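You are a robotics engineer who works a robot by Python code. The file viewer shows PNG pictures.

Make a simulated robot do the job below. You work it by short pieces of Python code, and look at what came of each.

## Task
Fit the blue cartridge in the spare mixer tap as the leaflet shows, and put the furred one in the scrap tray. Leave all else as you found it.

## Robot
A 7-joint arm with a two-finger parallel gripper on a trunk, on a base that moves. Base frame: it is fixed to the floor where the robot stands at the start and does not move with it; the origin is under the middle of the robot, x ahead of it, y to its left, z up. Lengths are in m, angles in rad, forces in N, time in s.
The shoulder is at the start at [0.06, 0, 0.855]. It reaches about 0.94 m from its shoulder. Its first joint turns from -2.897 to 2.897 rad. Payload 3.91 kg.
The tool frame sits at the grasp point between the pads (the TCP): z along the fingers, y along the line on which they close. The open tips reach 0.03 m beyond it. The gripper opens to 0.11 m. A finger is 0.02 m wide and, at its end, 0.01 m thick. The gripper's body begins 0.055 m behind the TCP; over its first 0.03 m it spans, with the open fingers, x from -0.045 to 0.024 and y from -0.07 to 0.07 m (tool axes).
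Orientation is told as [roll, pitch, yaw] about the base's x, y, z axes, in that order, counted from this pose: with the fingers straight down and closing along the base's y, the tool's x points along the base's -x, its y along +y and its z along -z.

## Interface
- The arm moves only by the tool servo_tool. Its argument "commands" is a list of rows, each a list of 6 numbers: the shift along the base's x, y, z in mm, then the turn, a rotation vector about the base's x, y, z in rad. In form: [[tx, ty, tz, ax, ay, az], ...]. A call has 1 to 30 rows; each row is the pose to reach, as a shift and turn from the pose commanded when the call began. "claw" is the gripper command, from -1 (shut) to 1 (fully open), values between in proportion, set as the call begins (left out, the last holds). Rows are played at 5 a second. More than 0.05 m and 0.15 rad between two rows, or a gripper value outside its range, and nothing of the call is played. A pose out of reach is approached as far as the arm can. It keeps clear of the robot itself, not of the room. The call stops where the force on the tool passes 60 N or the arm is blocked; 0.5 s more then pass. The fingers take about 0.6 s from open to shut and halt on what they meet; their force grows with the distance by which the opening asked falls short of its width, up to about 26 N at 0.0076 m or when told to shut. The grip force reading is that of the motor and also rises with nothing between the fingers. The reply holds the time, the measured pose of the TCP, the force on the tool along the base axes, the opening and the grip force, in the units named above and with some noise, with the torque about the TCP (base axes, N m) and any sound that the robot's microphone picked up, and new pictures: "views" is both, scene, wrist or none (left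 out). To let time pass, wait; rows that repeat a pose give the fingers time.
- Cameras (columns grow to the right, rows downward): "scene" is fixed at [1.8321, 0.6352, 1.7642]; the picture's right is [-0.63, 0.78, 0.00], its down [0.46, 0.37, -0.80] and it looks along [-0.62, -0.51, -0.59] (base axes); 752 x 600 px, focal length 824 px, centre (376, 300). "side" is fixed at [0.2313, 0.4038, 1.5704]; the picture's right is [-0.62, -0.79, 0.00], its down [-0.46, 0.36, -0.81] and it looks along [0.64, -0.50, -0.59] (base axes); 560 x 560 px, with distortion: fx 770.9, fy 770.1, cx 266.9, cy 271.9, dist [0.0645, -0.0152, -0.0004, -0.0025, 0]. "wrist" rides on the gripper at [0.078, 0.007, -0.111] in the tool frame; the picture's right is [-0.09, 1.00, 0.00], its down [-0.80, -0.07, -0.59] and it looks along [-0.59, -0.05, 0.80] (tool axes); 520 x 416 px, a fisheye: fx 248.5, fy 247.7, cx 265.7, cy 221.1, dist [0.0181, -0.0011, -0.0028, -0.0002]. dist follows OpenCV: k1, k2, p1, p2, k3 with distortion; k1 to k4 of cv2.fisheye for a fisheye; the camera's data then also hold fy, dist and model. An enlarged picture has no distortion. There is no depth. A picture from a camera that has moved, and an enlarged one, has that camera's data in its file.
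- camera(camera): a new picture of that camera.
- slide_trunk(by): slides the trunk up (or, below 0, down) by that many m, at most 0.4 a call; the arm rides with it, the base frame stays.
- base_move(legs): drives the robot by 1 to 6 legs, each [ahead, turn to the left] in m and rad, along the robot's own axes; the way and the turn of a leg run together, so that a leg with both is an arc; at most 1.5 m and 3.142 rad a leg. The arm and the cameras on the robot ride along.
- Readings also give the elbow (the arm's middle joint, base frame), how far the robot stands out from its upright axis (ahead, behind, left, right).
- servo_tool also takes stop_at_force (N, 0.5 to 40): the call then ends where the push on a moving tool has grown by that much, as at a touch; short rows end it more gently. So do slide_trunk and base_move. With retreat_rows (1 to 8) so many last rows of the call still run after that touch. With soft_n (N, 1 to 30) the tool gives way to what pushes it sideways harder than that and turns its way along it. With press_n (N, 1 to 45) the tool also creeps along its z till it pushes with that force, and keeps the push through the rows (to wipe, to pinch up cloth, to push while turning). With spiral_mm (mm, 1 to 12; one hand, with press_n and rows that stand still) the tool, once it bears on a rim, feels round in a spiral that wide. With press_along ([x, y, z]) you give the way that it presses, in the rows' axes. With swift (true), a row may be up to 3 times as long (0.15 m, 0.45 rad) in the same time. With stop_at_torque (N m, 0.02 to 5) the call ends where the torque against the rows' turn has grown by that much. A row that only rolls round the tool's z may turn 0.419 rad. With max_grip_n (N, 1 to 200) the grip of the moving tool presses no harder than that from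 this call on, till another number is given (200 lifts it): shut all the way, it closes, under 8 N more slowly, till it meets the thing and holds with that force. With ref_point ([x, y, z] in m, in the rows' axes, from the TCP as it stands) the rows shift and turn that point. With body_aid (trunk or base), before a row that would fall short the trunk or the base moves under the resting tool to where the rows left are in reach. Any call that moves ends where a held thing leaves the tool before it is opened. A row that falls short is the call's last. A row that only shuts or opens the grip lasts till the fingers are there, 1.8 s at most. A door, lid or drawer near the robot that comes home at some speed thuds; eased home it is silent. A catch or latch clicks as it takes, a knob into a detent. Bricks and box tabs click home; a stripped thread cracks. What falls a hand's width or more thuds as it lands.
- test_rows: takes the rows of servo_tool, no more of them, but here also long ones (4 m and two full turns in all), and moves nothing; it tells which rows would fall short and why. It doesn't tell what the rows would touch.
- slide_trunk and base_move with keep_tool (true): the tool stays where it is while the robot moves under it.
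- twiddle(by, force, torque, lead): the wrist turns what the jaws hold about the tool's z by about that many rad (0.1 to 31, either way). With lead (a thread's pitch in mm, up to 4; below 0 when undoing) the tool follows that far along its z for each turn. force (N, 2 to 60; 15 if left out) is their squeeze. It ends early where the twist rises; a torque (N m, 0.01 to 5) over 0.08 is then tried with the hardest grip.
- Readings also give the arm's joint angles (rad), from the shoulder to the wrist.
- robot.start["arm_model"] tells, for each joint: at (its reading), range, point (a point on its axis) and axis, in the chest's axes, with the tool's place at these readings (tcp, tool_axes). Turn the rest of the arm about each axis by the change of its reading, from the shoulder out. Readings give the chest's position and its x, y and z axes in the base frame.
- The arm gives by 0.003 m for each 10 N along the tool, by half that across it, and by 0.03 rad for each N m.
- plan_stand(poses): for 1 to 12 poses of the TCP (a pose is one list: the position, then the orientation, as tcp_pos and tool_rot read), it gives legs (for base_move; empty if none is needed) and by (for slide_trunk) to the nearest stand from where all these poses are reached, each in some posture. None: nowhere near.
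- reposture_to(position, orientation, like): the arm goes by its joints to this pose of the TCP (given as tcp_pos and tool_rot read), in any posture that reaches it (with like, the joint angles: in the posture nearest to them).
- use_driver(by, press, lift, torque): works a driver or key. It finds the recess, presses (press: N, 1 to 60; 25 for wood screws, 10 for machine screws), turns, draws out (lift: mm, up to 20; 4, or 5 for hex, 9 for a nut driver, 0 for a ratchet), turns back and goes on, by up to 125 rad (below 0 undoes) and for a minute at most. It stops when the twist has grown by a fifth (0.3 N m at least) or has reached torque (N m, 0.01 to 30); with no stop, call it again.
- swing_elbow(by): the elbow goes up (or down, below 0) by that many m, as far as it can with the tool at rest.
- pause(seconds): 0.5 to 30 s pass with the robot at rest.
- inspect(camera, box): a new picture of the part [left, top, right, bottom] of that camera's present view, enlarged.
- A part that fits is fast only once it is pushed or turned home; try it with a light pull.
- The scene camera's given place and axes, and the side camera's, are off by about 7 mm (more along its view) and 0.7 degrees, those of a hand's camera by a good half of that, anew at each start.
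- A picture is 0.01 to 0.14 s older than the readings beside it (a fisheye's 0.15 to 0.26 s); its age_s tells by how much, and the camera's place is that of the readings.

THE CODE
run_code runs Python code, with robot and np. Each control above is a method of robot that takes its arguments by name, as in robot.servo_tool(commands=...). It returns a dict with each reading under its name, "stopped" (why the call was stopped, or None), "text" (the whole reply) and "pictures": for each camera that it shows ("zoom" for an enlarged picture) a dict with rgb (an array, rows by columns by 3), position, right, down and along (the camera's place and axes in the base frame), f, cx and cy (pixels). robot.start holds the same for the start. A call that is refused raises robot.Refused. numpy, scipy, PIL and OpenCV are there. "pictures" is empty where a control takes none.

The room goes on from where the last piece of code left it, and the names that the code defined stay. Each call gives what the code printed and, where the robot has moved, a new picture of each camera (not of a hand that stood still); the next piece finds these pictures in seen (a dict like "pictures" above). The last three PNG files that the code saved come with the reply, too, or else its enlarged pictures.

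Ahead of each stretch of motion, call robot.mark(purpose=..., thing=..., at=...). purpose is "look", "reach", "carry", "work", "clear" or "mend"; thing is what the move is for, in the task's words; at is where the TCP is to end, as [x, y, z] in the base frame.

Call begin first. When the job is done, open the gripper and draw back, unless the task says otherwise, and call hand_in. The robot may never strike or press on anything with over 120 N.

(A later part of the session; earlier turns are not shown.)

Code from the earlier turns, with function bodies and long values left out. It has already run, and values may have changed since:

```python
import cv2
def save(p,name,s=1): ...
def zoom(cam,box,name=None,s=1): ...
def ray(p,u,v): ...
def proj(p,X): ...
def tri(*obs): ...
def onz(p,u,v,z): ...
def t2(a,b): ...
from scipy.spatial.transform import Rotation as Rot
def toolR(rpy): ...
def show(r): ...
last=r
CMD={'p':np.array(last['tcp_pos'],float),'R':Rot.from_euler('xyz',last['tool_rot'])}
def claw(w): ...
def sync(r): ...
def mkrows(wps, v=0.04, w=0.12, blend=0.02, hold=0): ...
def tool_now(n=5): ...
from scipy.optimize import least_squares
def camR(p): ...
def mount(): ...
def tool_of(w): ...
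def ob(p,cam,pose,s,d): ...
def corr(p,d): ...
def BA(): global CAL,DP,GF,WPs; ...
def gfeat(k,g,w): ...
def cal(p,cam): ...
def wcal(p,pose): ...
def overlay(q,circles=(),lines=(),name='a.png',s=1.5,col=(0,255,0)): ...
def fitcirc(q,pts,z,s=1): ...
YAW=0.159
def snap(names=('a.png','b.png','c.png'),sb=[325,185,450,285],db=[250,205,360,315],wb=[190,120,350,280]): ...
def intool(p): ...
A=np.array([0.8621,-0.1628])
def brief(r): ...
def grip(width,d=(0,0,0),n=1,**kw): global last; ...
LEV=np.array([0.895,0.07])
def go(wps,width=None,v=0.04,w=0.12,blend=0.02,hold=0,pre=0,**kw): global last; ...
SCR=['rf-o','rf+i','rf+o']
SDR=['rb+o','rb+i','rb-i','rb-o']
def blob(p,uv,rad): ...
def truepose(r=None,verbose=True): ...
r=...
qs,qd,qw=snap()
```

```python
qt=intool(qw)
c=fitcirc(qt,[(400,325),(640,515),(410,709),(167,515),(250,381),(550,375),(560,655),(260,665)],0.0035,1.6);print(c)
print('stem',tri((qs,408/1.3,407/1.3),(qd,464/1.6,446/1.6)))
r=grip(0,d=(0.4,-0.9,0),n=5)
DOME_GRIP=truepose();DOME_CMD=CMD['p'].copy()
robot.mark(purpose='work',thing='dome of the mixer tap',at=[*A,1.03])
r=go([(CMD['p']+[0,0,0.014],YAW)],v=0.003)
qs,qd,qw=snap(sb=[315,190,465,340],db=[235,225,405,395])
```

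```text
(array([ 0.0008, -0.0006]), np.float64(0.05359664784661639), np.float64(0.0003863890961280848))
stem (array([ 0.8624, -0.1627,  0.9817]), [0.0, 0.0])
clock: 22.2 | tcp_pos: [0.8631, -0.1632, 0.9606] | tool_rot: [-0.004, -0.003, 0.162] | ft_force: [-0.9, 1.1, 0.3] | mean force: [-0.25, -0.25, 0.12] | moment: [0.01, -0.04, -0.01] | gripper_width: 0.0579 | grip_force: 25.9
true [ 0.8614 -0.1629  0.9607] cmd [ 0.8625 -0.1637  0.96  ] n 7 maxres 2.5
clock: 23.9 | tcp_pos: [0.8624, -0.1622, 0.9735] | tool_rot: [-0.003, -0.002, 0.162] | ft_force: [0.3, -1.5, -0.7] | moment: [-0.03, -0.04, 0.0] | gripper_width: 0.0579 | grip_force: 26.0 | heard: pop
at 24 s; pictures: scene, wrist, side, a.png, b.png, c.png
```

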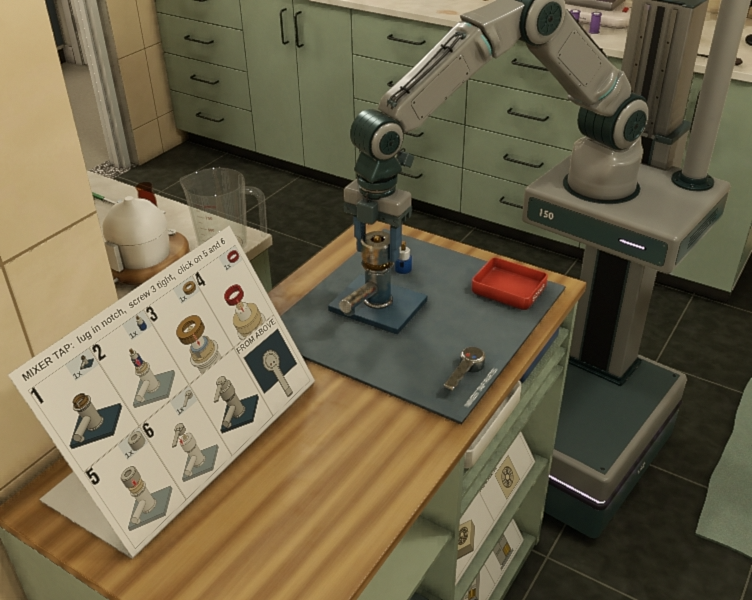

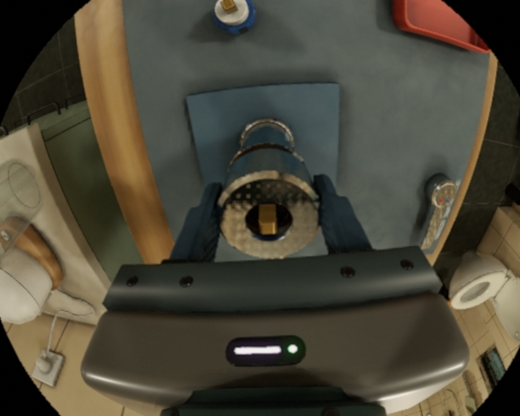

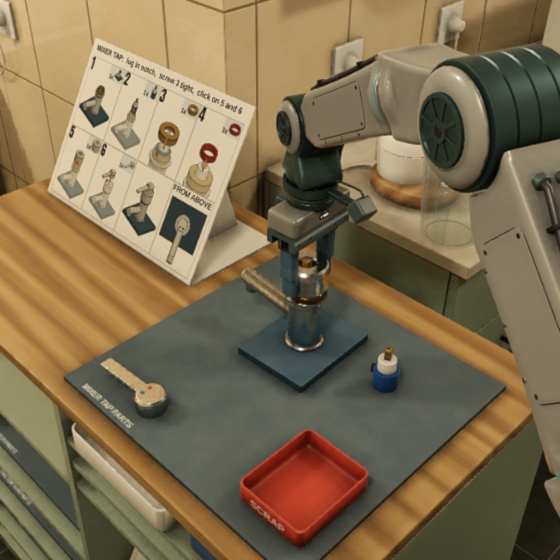

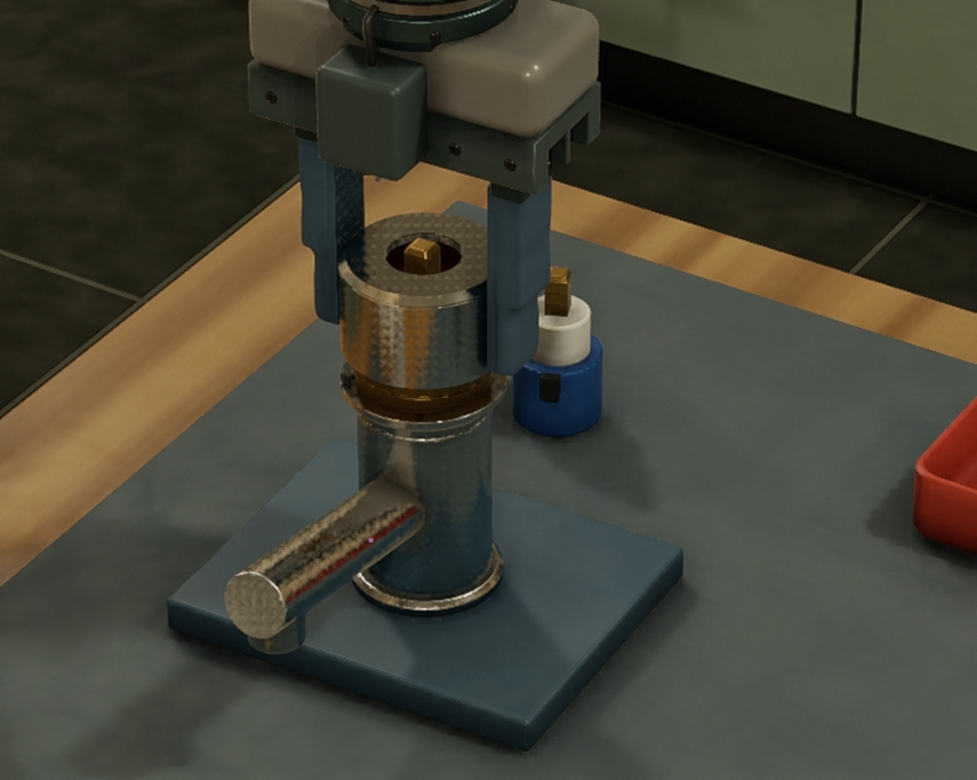

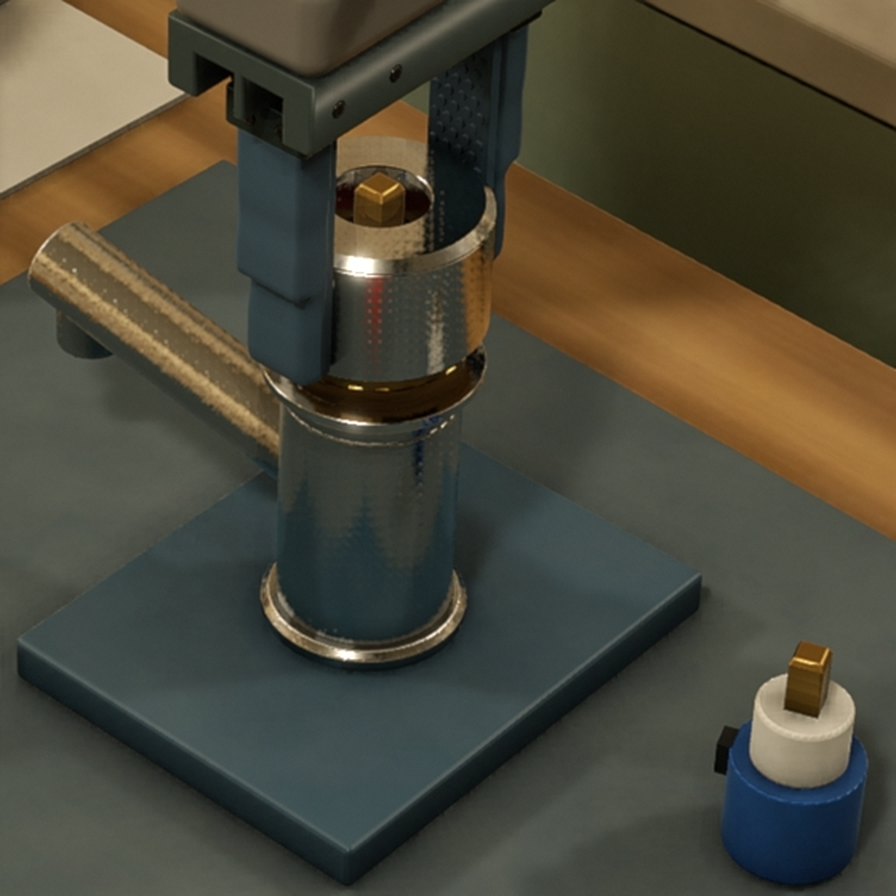

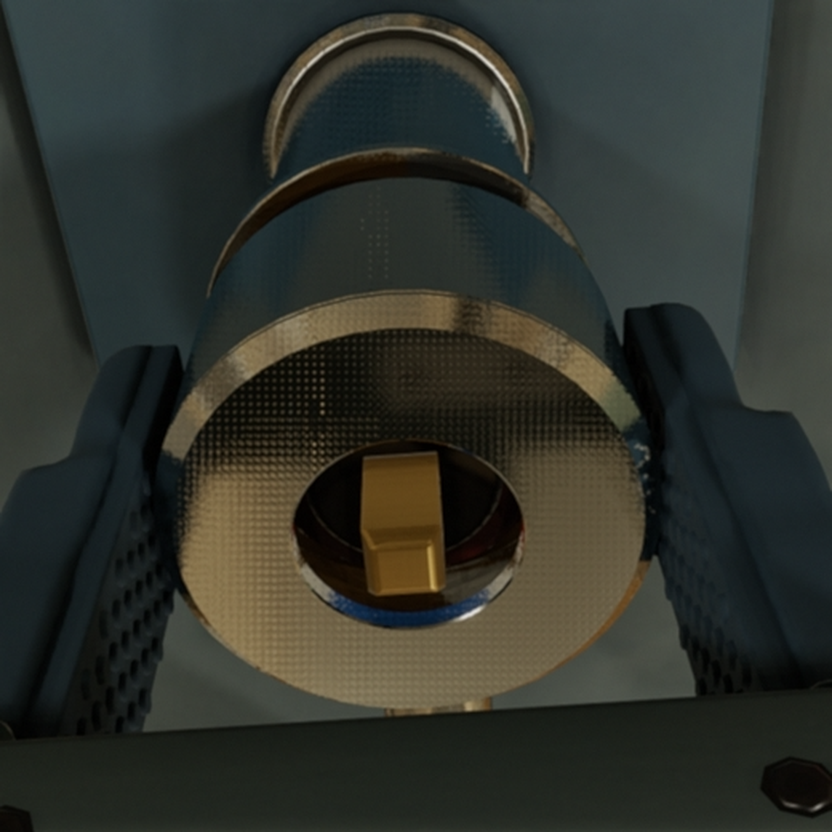

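```python
DOM=np.array([0.805,0.058])
robot.mark(purpose='carry',thing='dome of the mixer tap',at=[*DOM,0.862])
p=CMD['p'].copy()
r=go([([p[0],p[1],1.05],YAW),([0.835,-0.05,1.04],YAW),([*DOM,0.95],YAW),([*DOM,0.872],YAW)],v=0.03,blend=0.025)
r=go([([*DOM,0.855],YAW)],v=0.004,stop_at_force=2.5)
DOM_PUT=CMD['p'].copy();DOM_TRUE=truepose()
qd=cal(zoom('side',[255,225,355,325],'b.png',1.6),'side');qs=cal(zoom('scene',[325,205,450,305],'a.png',1.3),'scene')
```

```text
clock: 27.5 | tcp_pos: [0.8047, 0.0606, 0.8727] | tool_rot: [-0.003, -0.002, 0.162] | ft_force: [0.3, -0.1, -0.4] | moment: [0.01, -0.03, -0.01] | gripper_width: 0.0579 | grip_force: 26.3
clock: 29.3 | tcp_pos: [0.8047, 0.0595, 0.8606] | tool_rot: [-0.003, -0.004, 0.162] | ft_force: [0.2, -0.5, -0.2] | moment: [-0.01, -0.01, -0.03] | gripper_width: 0.0579 | grip_force: 26.2 | stopped in row 6: the force on the tool changed by as much as was asked; the commanded pose now lies on the row's line, as far along as the tool got
true [0.8039 0.0599 0.8613] cmd [0.805  0.058  0.8606] n 6 maxres 0.8
at 29 s; pictures: scene, wrist, side, b.png, a.png
```

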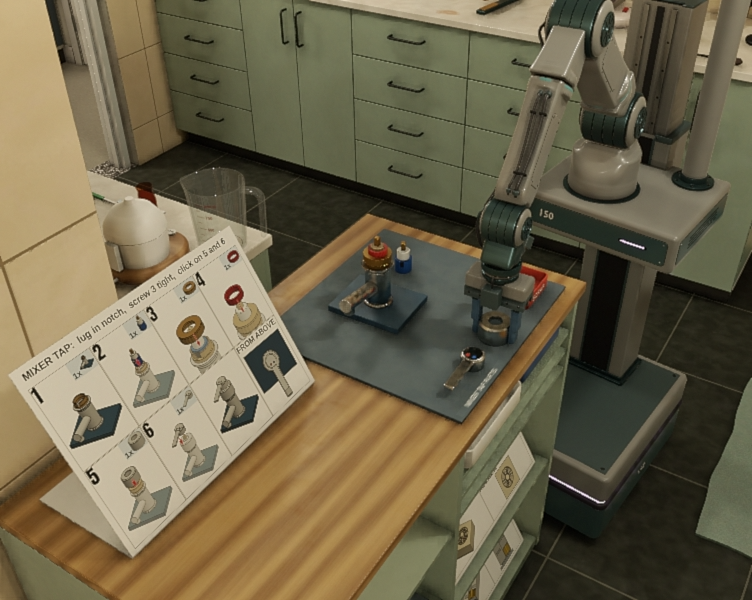

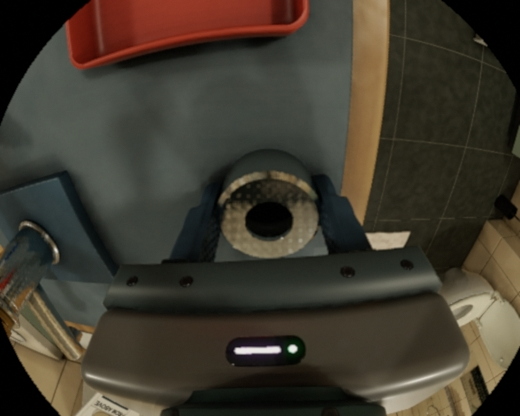

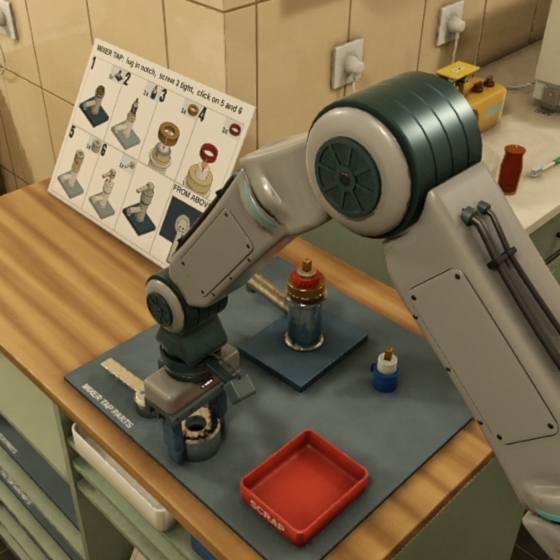

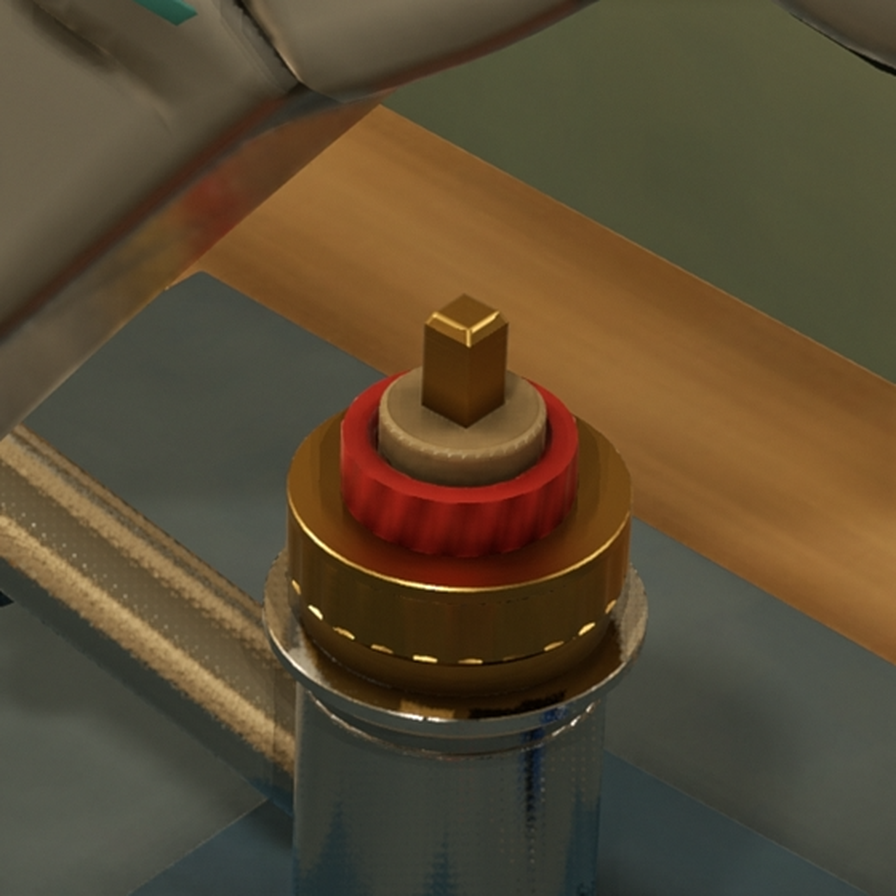

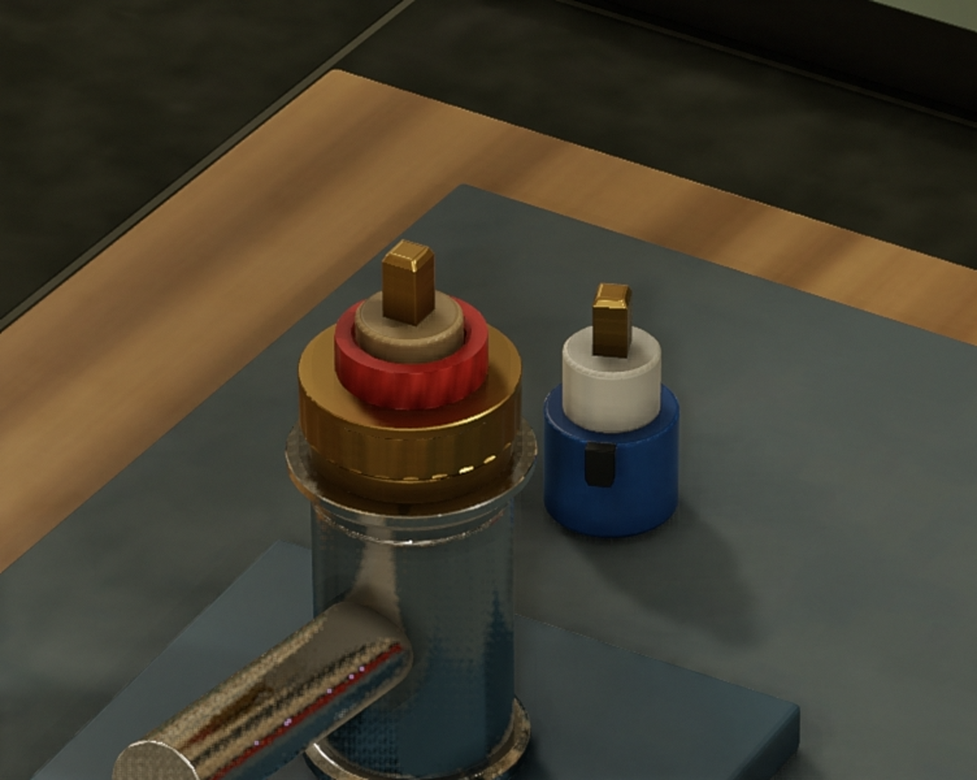

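```python
A=np.array([0.8623,-0.1628])
def fitring(obs,c0,z0,d0,fixc=False):
    def res(x):
        c=c0 if fixc else x[:2];o=[]
        for q,s,pts in obs:
            for u,v in pts:o.append(np.linalg.norm(onz(q,u/s,v/s,x[2])[:2]-c)-x[3]/2)
        return np.r_[np.array(o)*1000,(x[:2]-c0)*10]
    s=least_squares(res,[*c0,z0,d0],x_scale=1e-3);return s.x,np.abs(s.fun).max().round(2)
print('ring top',fitring([(qd,1.6,[(341,440),(578,440),(460,503),(380,484),(540,485)]),(qs,1.3,[(335,335),(489,335),(412,378),(360,367),(465,366)])],A,0.957,0.035))
print('ring bot',fitring([(qd,1.6,[(460,557),(380,538),(540,535),(343,495)]),(qs,1.3,[(412,410),(360,397),(465,396)])],A,0.947,0.035))
print('nut top',fitring([(qd,1.6,[(287,495),(633,495),(460,591),(340,562),(580,561)]),(qs,1.3,[(299,372),(522,368),(412,431),(340,417),(485,414)])],A,0.947,0.05))
print('nut bot',fitring([(qd,1.6,[(297,588),(426,659),(345,633),(553,644),(611,606)]),(qs,1.3,[(412,479),(466,471),(490,461),(340,463)])],A,0.932,0.05))
print('flange',fitring([(qd,1.6,[(264,612),(648,605),(420,717),(330,690),(590,685)]),(qs,1.3,[(286,448),(537,445),(412,514),(330,497),(500,492)])],A,0.925,0.058))
print('neck top',fitring([(qd,1.6,[(379,412),(546,412),(462,457),(410,448),(515,446)]),(qs,1.3,[(355,316),(464,316),(410,345)])],A,0.963,0.025))
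RING_REF=(qs,qd)
```

```text
ring top (array([ 0.8627, -0.162 ,  0.9593,  0.0356]), np.float64(0.62))
ring bot (array([ 0.8621, -0.1617,  0.9495,  0.0337]), np.float64(0.41))
nut top (array([ 0.8623, -0.1625,  0.9496,  0.0521]), np.float64(0.46))
nut bot (array([ 0.8621, -0.1623,  0.9359,  0.0509]), np.float64(0.42))
flange (array([ 0.862 , -0.1624,  0.9285,  0.0589]), np.float64(0.64))
neck top (array([ 0.8623, -0.1625,  0.9642,  0.0252]), np.float64(0.4))
at 29 s; pictures: none, as the robot has not moved
```

```python
robot.mark(purpose='clear',thing='dome of the mixer tap',at=[*DOM,0.93])
r=grip(0.074)
robot.mark(purpose='reach',thing='red ring',at=[*A,0.981])
AC=np.array([0.8628,-0.1635])
r=go([([*DOM,0.96],YAW),([0.84,-0.07,1.04],YAW),([*AC,1.04],YAW),([*AC,0.981],YAW)],v=0.035,blend=0.03,hold=1)
truepose()
qs,qd,qw=snap()
```

```text
clock: 29.8 | tcp_pos: [0.8048, 0.0596, 0.8605] | tool_rot: [-0.003, -0.004, 0.162] | ft_force: [1.0, 0.9, 0.4] | mean force: [-0.03, -0.22, 0.03] | moment: [0.01, -0.04, -0.04] | gripper_width: 0.074 | grip_force: 0.2
clock: 33.0 | tcp_pos: [0.8608, -0.1618, 0.9799] | tool_rot: [-0.003, -0.002, 0.162] | ft_force: [0.3, -0.5, -0.6] | moment: [0.03, 0.01, -0.02] | gripper_width: 0.074 | grip_force: 0.1
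true [ 0.8598 -0.1623  0.9805] cmd [ 0.8628 -0.1635  0.981 ] n 7 maxres 1.7
at 33 s; pictures: scene, wrist, side, a.png, b.png, c.png
```

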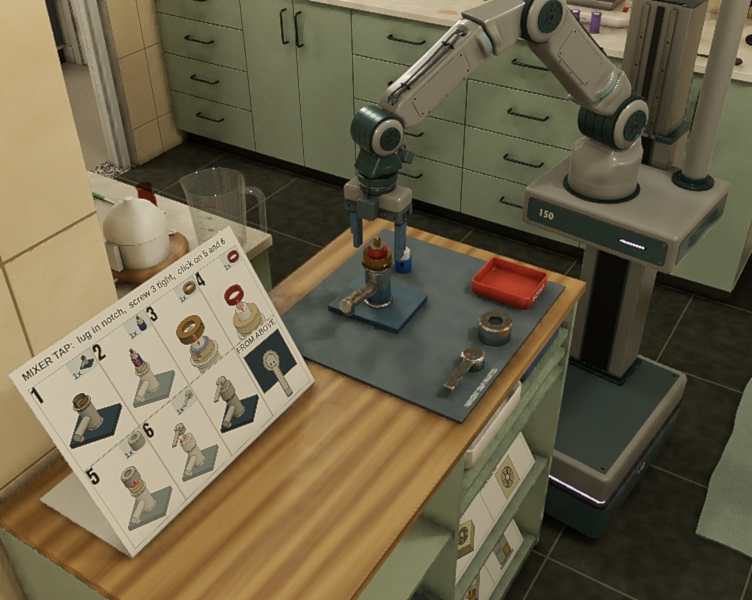

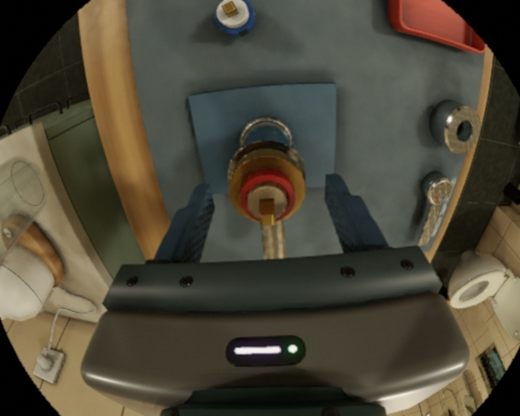

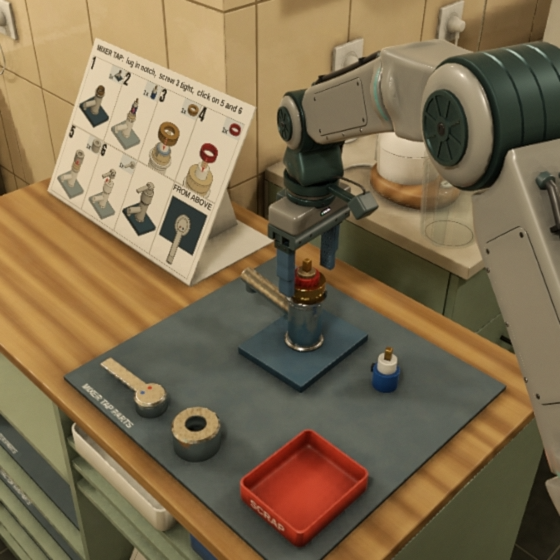

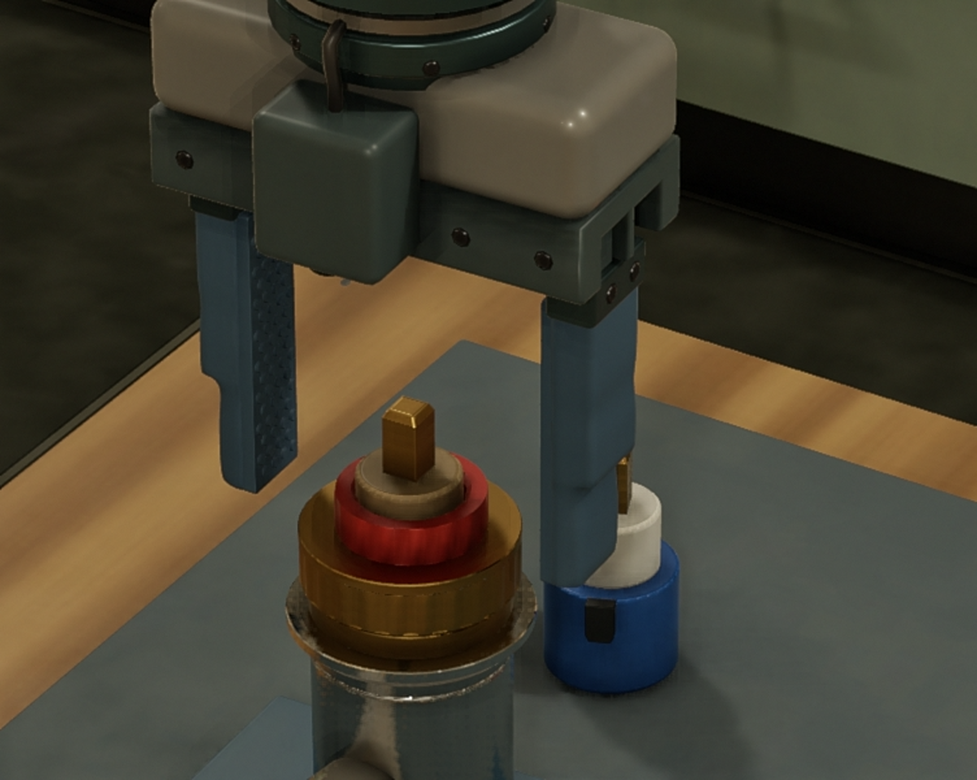

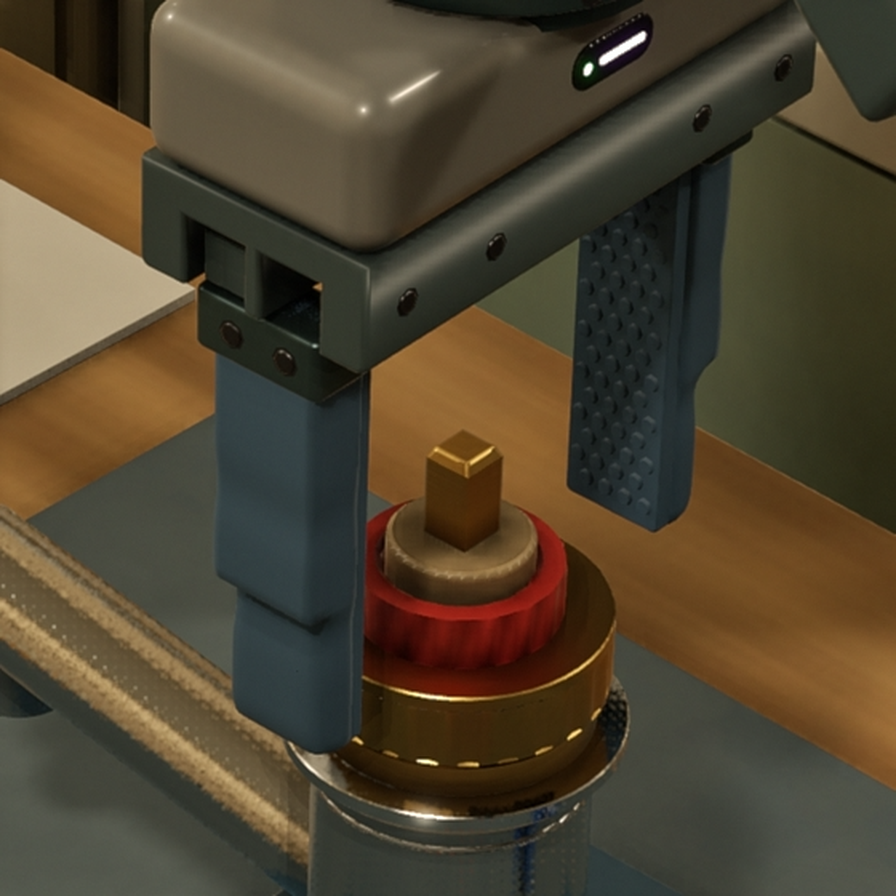

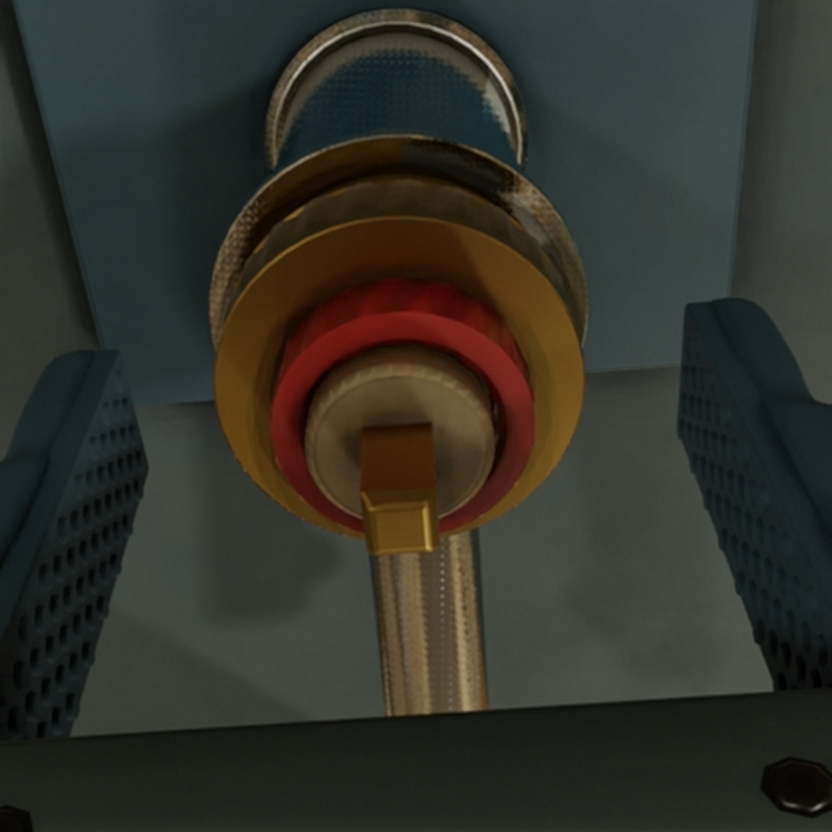

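```python
qt=intool(qw)
print(fitcirc(qt,[(400,311),(535,425),(272,425),(310,343),(490,342),(495,502),(315,505)],0.959-0.9805,1.6))
print(fitcirc(qt,[(400,216),(584,375),(215,378),(270,263),(525,262),(530,490),(280,500)],0.949-0.9805,1.6))
r=grip(0,d=(2.2,0,0.5),n=7,max_grip_n=12)
RING_GRIP=truepose();RING_CMD=CMD['p'].copy()
robot.mark(purpose='carry',thing='red ring',at=[0.875,-0.018,0.859])
r=go([(CMD['p']+[0,0,0.02],YAW)],v=0.005)
qs,qd,qw=snap()
```

```text
(array([ 0.0012, -0.0004]), np.float64(0.03456732541428769), np.float64(0.000176997083968941))
(array([ 0.0011, -0.0008]), np.float64(0.05097915754010402), np.float64(0.0001378029670840949))
clock: 34.9 | tcp_pos: [0.8642, -0.164, 0.98] | tool_rot: [-0.003, -0.004, 0.162] | ft_force: [0.4, -0.5, 0.4] | mean force: [0.12, -0.09, -0.01] | moment: [0.04, 0.01, 0.03] | gripper_width: 0.0386 | grip_force: 0.0
true [ 0.8632 -0.1624  0.9804] cmd [ 0.865  -0.1635  0.9815] n 7 maxres 1.4
clock: 36.8 | tcp_pos: [0.8643, -0.1624, 1.0016] | tool_rot: [-0.003, -0.004, 0.162] | ft_force: [0.2, 0.7, 0.3] | moment: [0.01, -0.02, 0.02] | gripper_width: 0.0343 | grip_force: 11.1
at 37 s; pictures: scene, wrist, side, a.png, b.png, c.png
```

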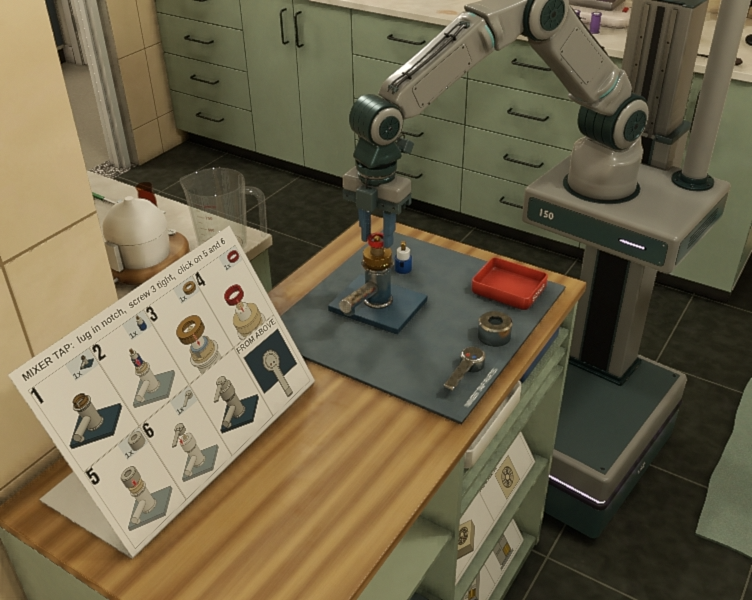

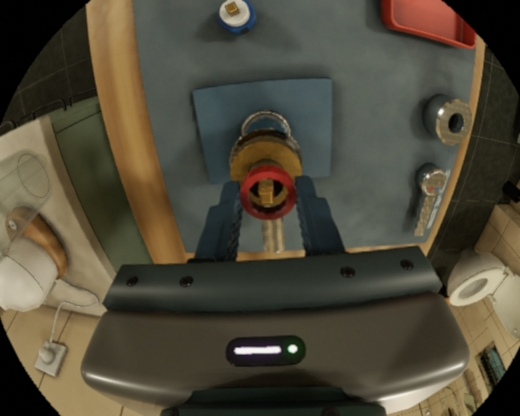

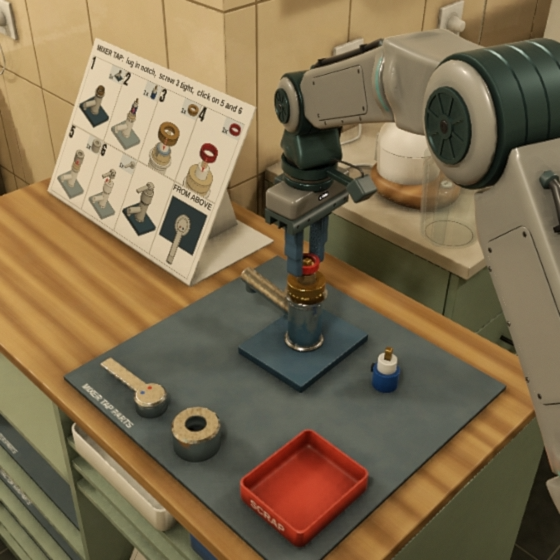

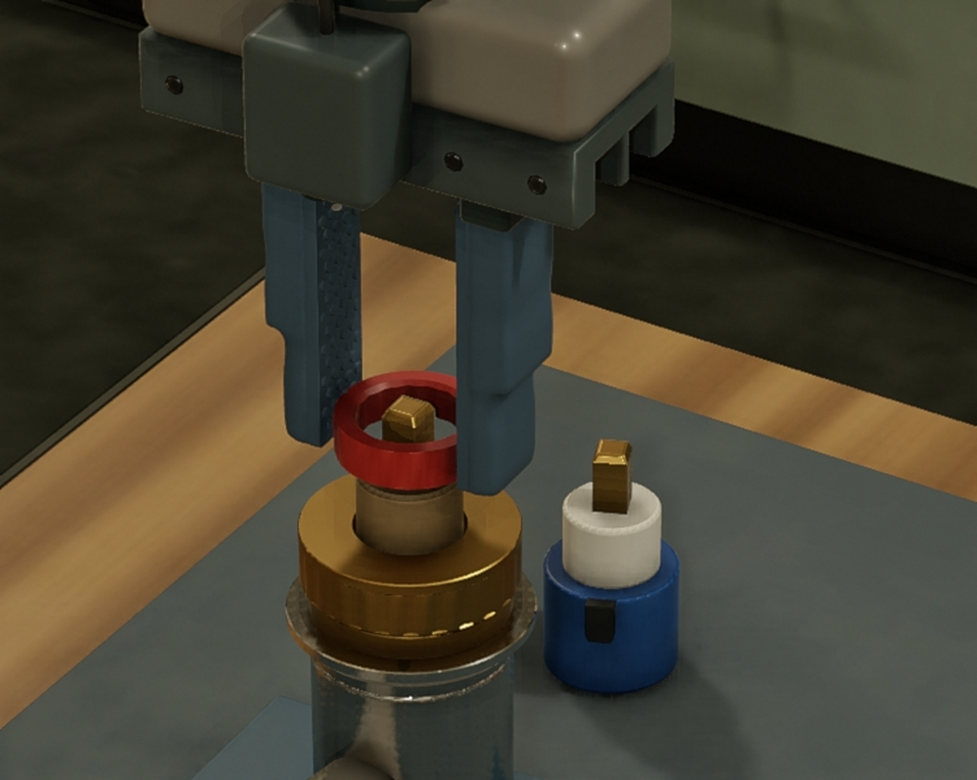

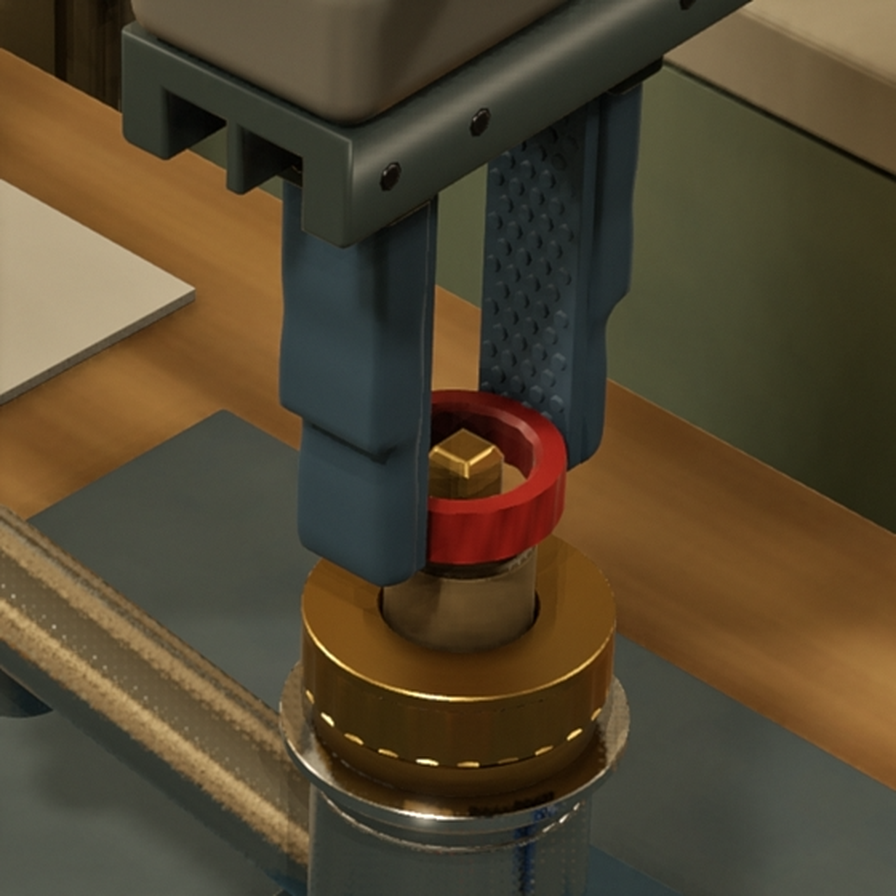

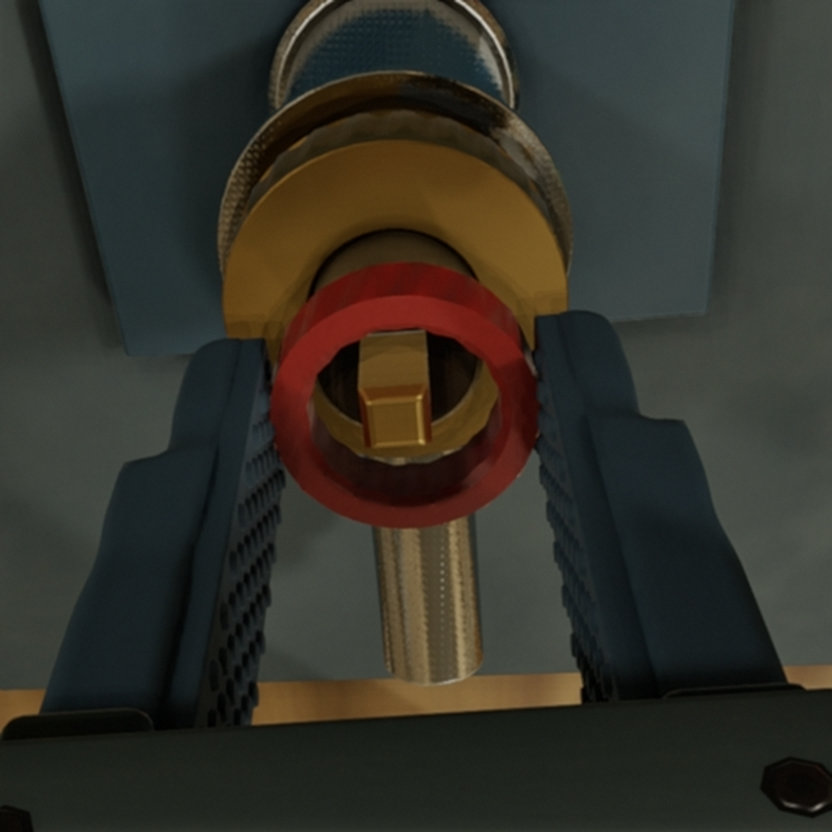

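```python
qt=intool(qw)
print('ring in hand',fitcirc(qt,[(400,295),(538,410),(272,410),(310,327),(495,327),(495,495),(315,495),(405,527)],-0.0215,1.6))
RNG=np.array([0.875,-0.016])
p=CMD['p'].copy()
r=go([([p[0],p[1],1.035],YAW),([0.872,-0.05,1.02],YAW),([*RNG,0.94],YAW),([*RNG,0.869],YAW)],v=0.03,blend=0.02)
r=go([([*RNG,0.854],YAW)],v=0.003,stop_at_force=2.0)
RNG_PUT=CMD['p'].copy();RNG_TRUE=truepose()
```

```text
ring in hand (array([-0.0006, -0.0001]), np.float64(0.03509240699828637), np.float64(0.00015787807194636095))
clock: 39.6 | tcp_pos: [0.8724, -0.0146, 0.87] | tool_rot: [-0.003, -0.004, 0.162] | ft_force: [-0.1, 0.8, -0.3] | moment: [-0.03, 0.0, 0.01] | gripper_width: 0.0343 | grip_force: 11.2
clock: 41.5 | tcp_pos: [0.8744, -0.0152, 0.8577] | tool_rot: [-0.002, -0.002, 0.162] | ft_force: [-0.8, 0.3, 0.5] | moment: [0.01, 0.03, -0.02] | gripper_width: 0.0343 | grip_force: 10.9 | stopped in row 7: the force on the tool changed by as much as was asked; the commanded pose now lies on the row's line, as far along as the tool got
true [ 0.8733 -0.0143  0.8589] cmd [ 0.875  -0.016   0.8577] n 6 maxres 1.0
at 41 s; pictures: scene, wrist, side, 105_zoom.png, 106_zoom.png
```

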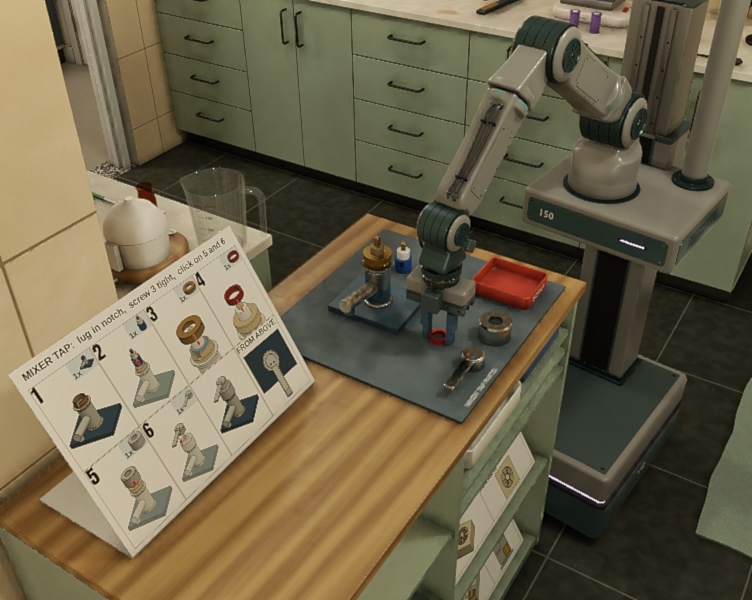

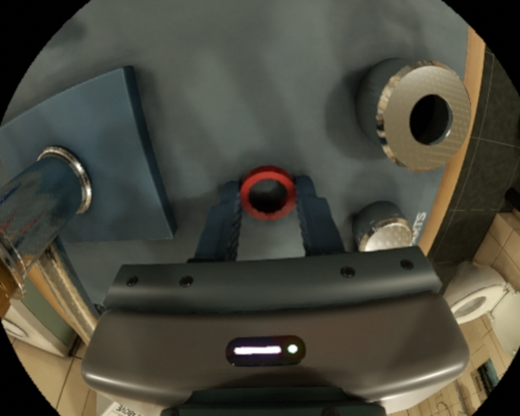

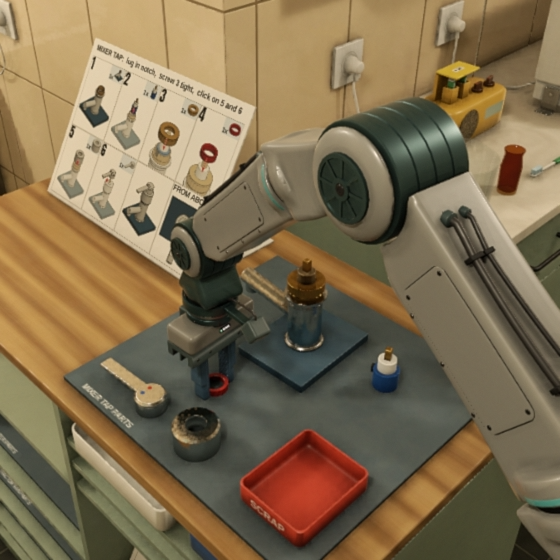

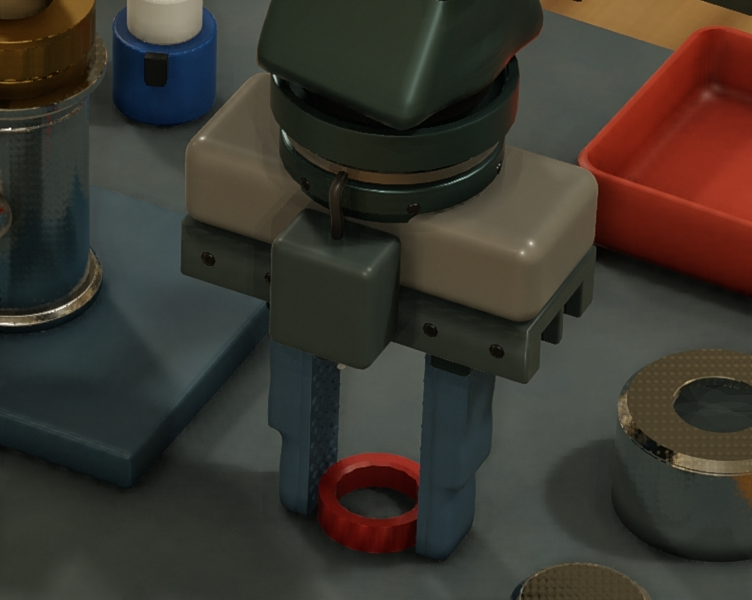

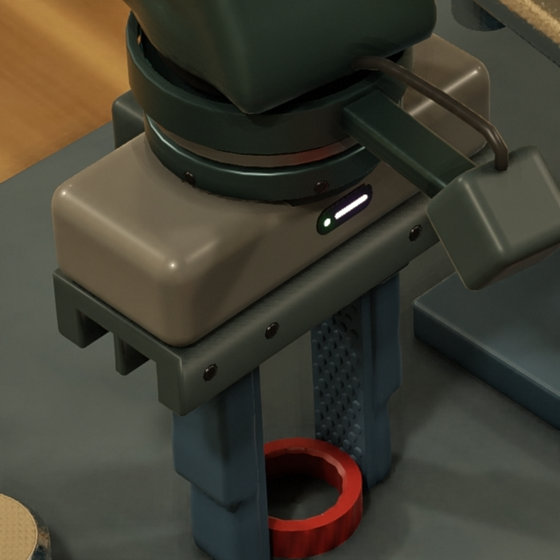

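```python
robot.mark(purpose='clear',thing='red ring',at=[*RNG,0.92])
r=grip(0.05,max_grip_n=200)
robot.mark(purpose='reach',thing='brass nut',at=[*A,0.967])
AC=np.array([0.8640,-0.1637])
r=go([([*RNG,0.97],YAW),([0.868,-0.08,1.04],YAW),([*AC,1.035],YAW),([*AC,0.9675],YAW)],width=0.066,v=0.035,blend=0.025,hold=1)
truepose()
qs,qd,qw=snap()
```

```text
clock: 42.0 | tcp_pos: [0.8745, -0.0155, 0.8578] | tool_rot: [-0.002, -0.002, 0.162] | ft_force: [0.7, -0.5, 0.3] | mean force: [0.04, -0.01, 0.22] | moment: [0.04, 0.05, 0.0] | gripper_width: 0.0501 | grip_force: 0.1
clock: 44.8 | tcp_pos: [0.8611, -0.1639, 0.9664] | tool_rot: [-0.002, -0.002, 0.162] | ft_force: [0.6, 0.2, 0.1] | moment: [0.03, 0.01, -0.01] | gripper_width: 0.0665 | grip_force: 0.1
true [ 0.8606 -0.1628  0.967 ] cmd [ 0.864  -0.1637  0.9675] n 7 maxres 2.6
at 45 s; pictures: scene, wrist, side, a.png, b.png, c.png
```

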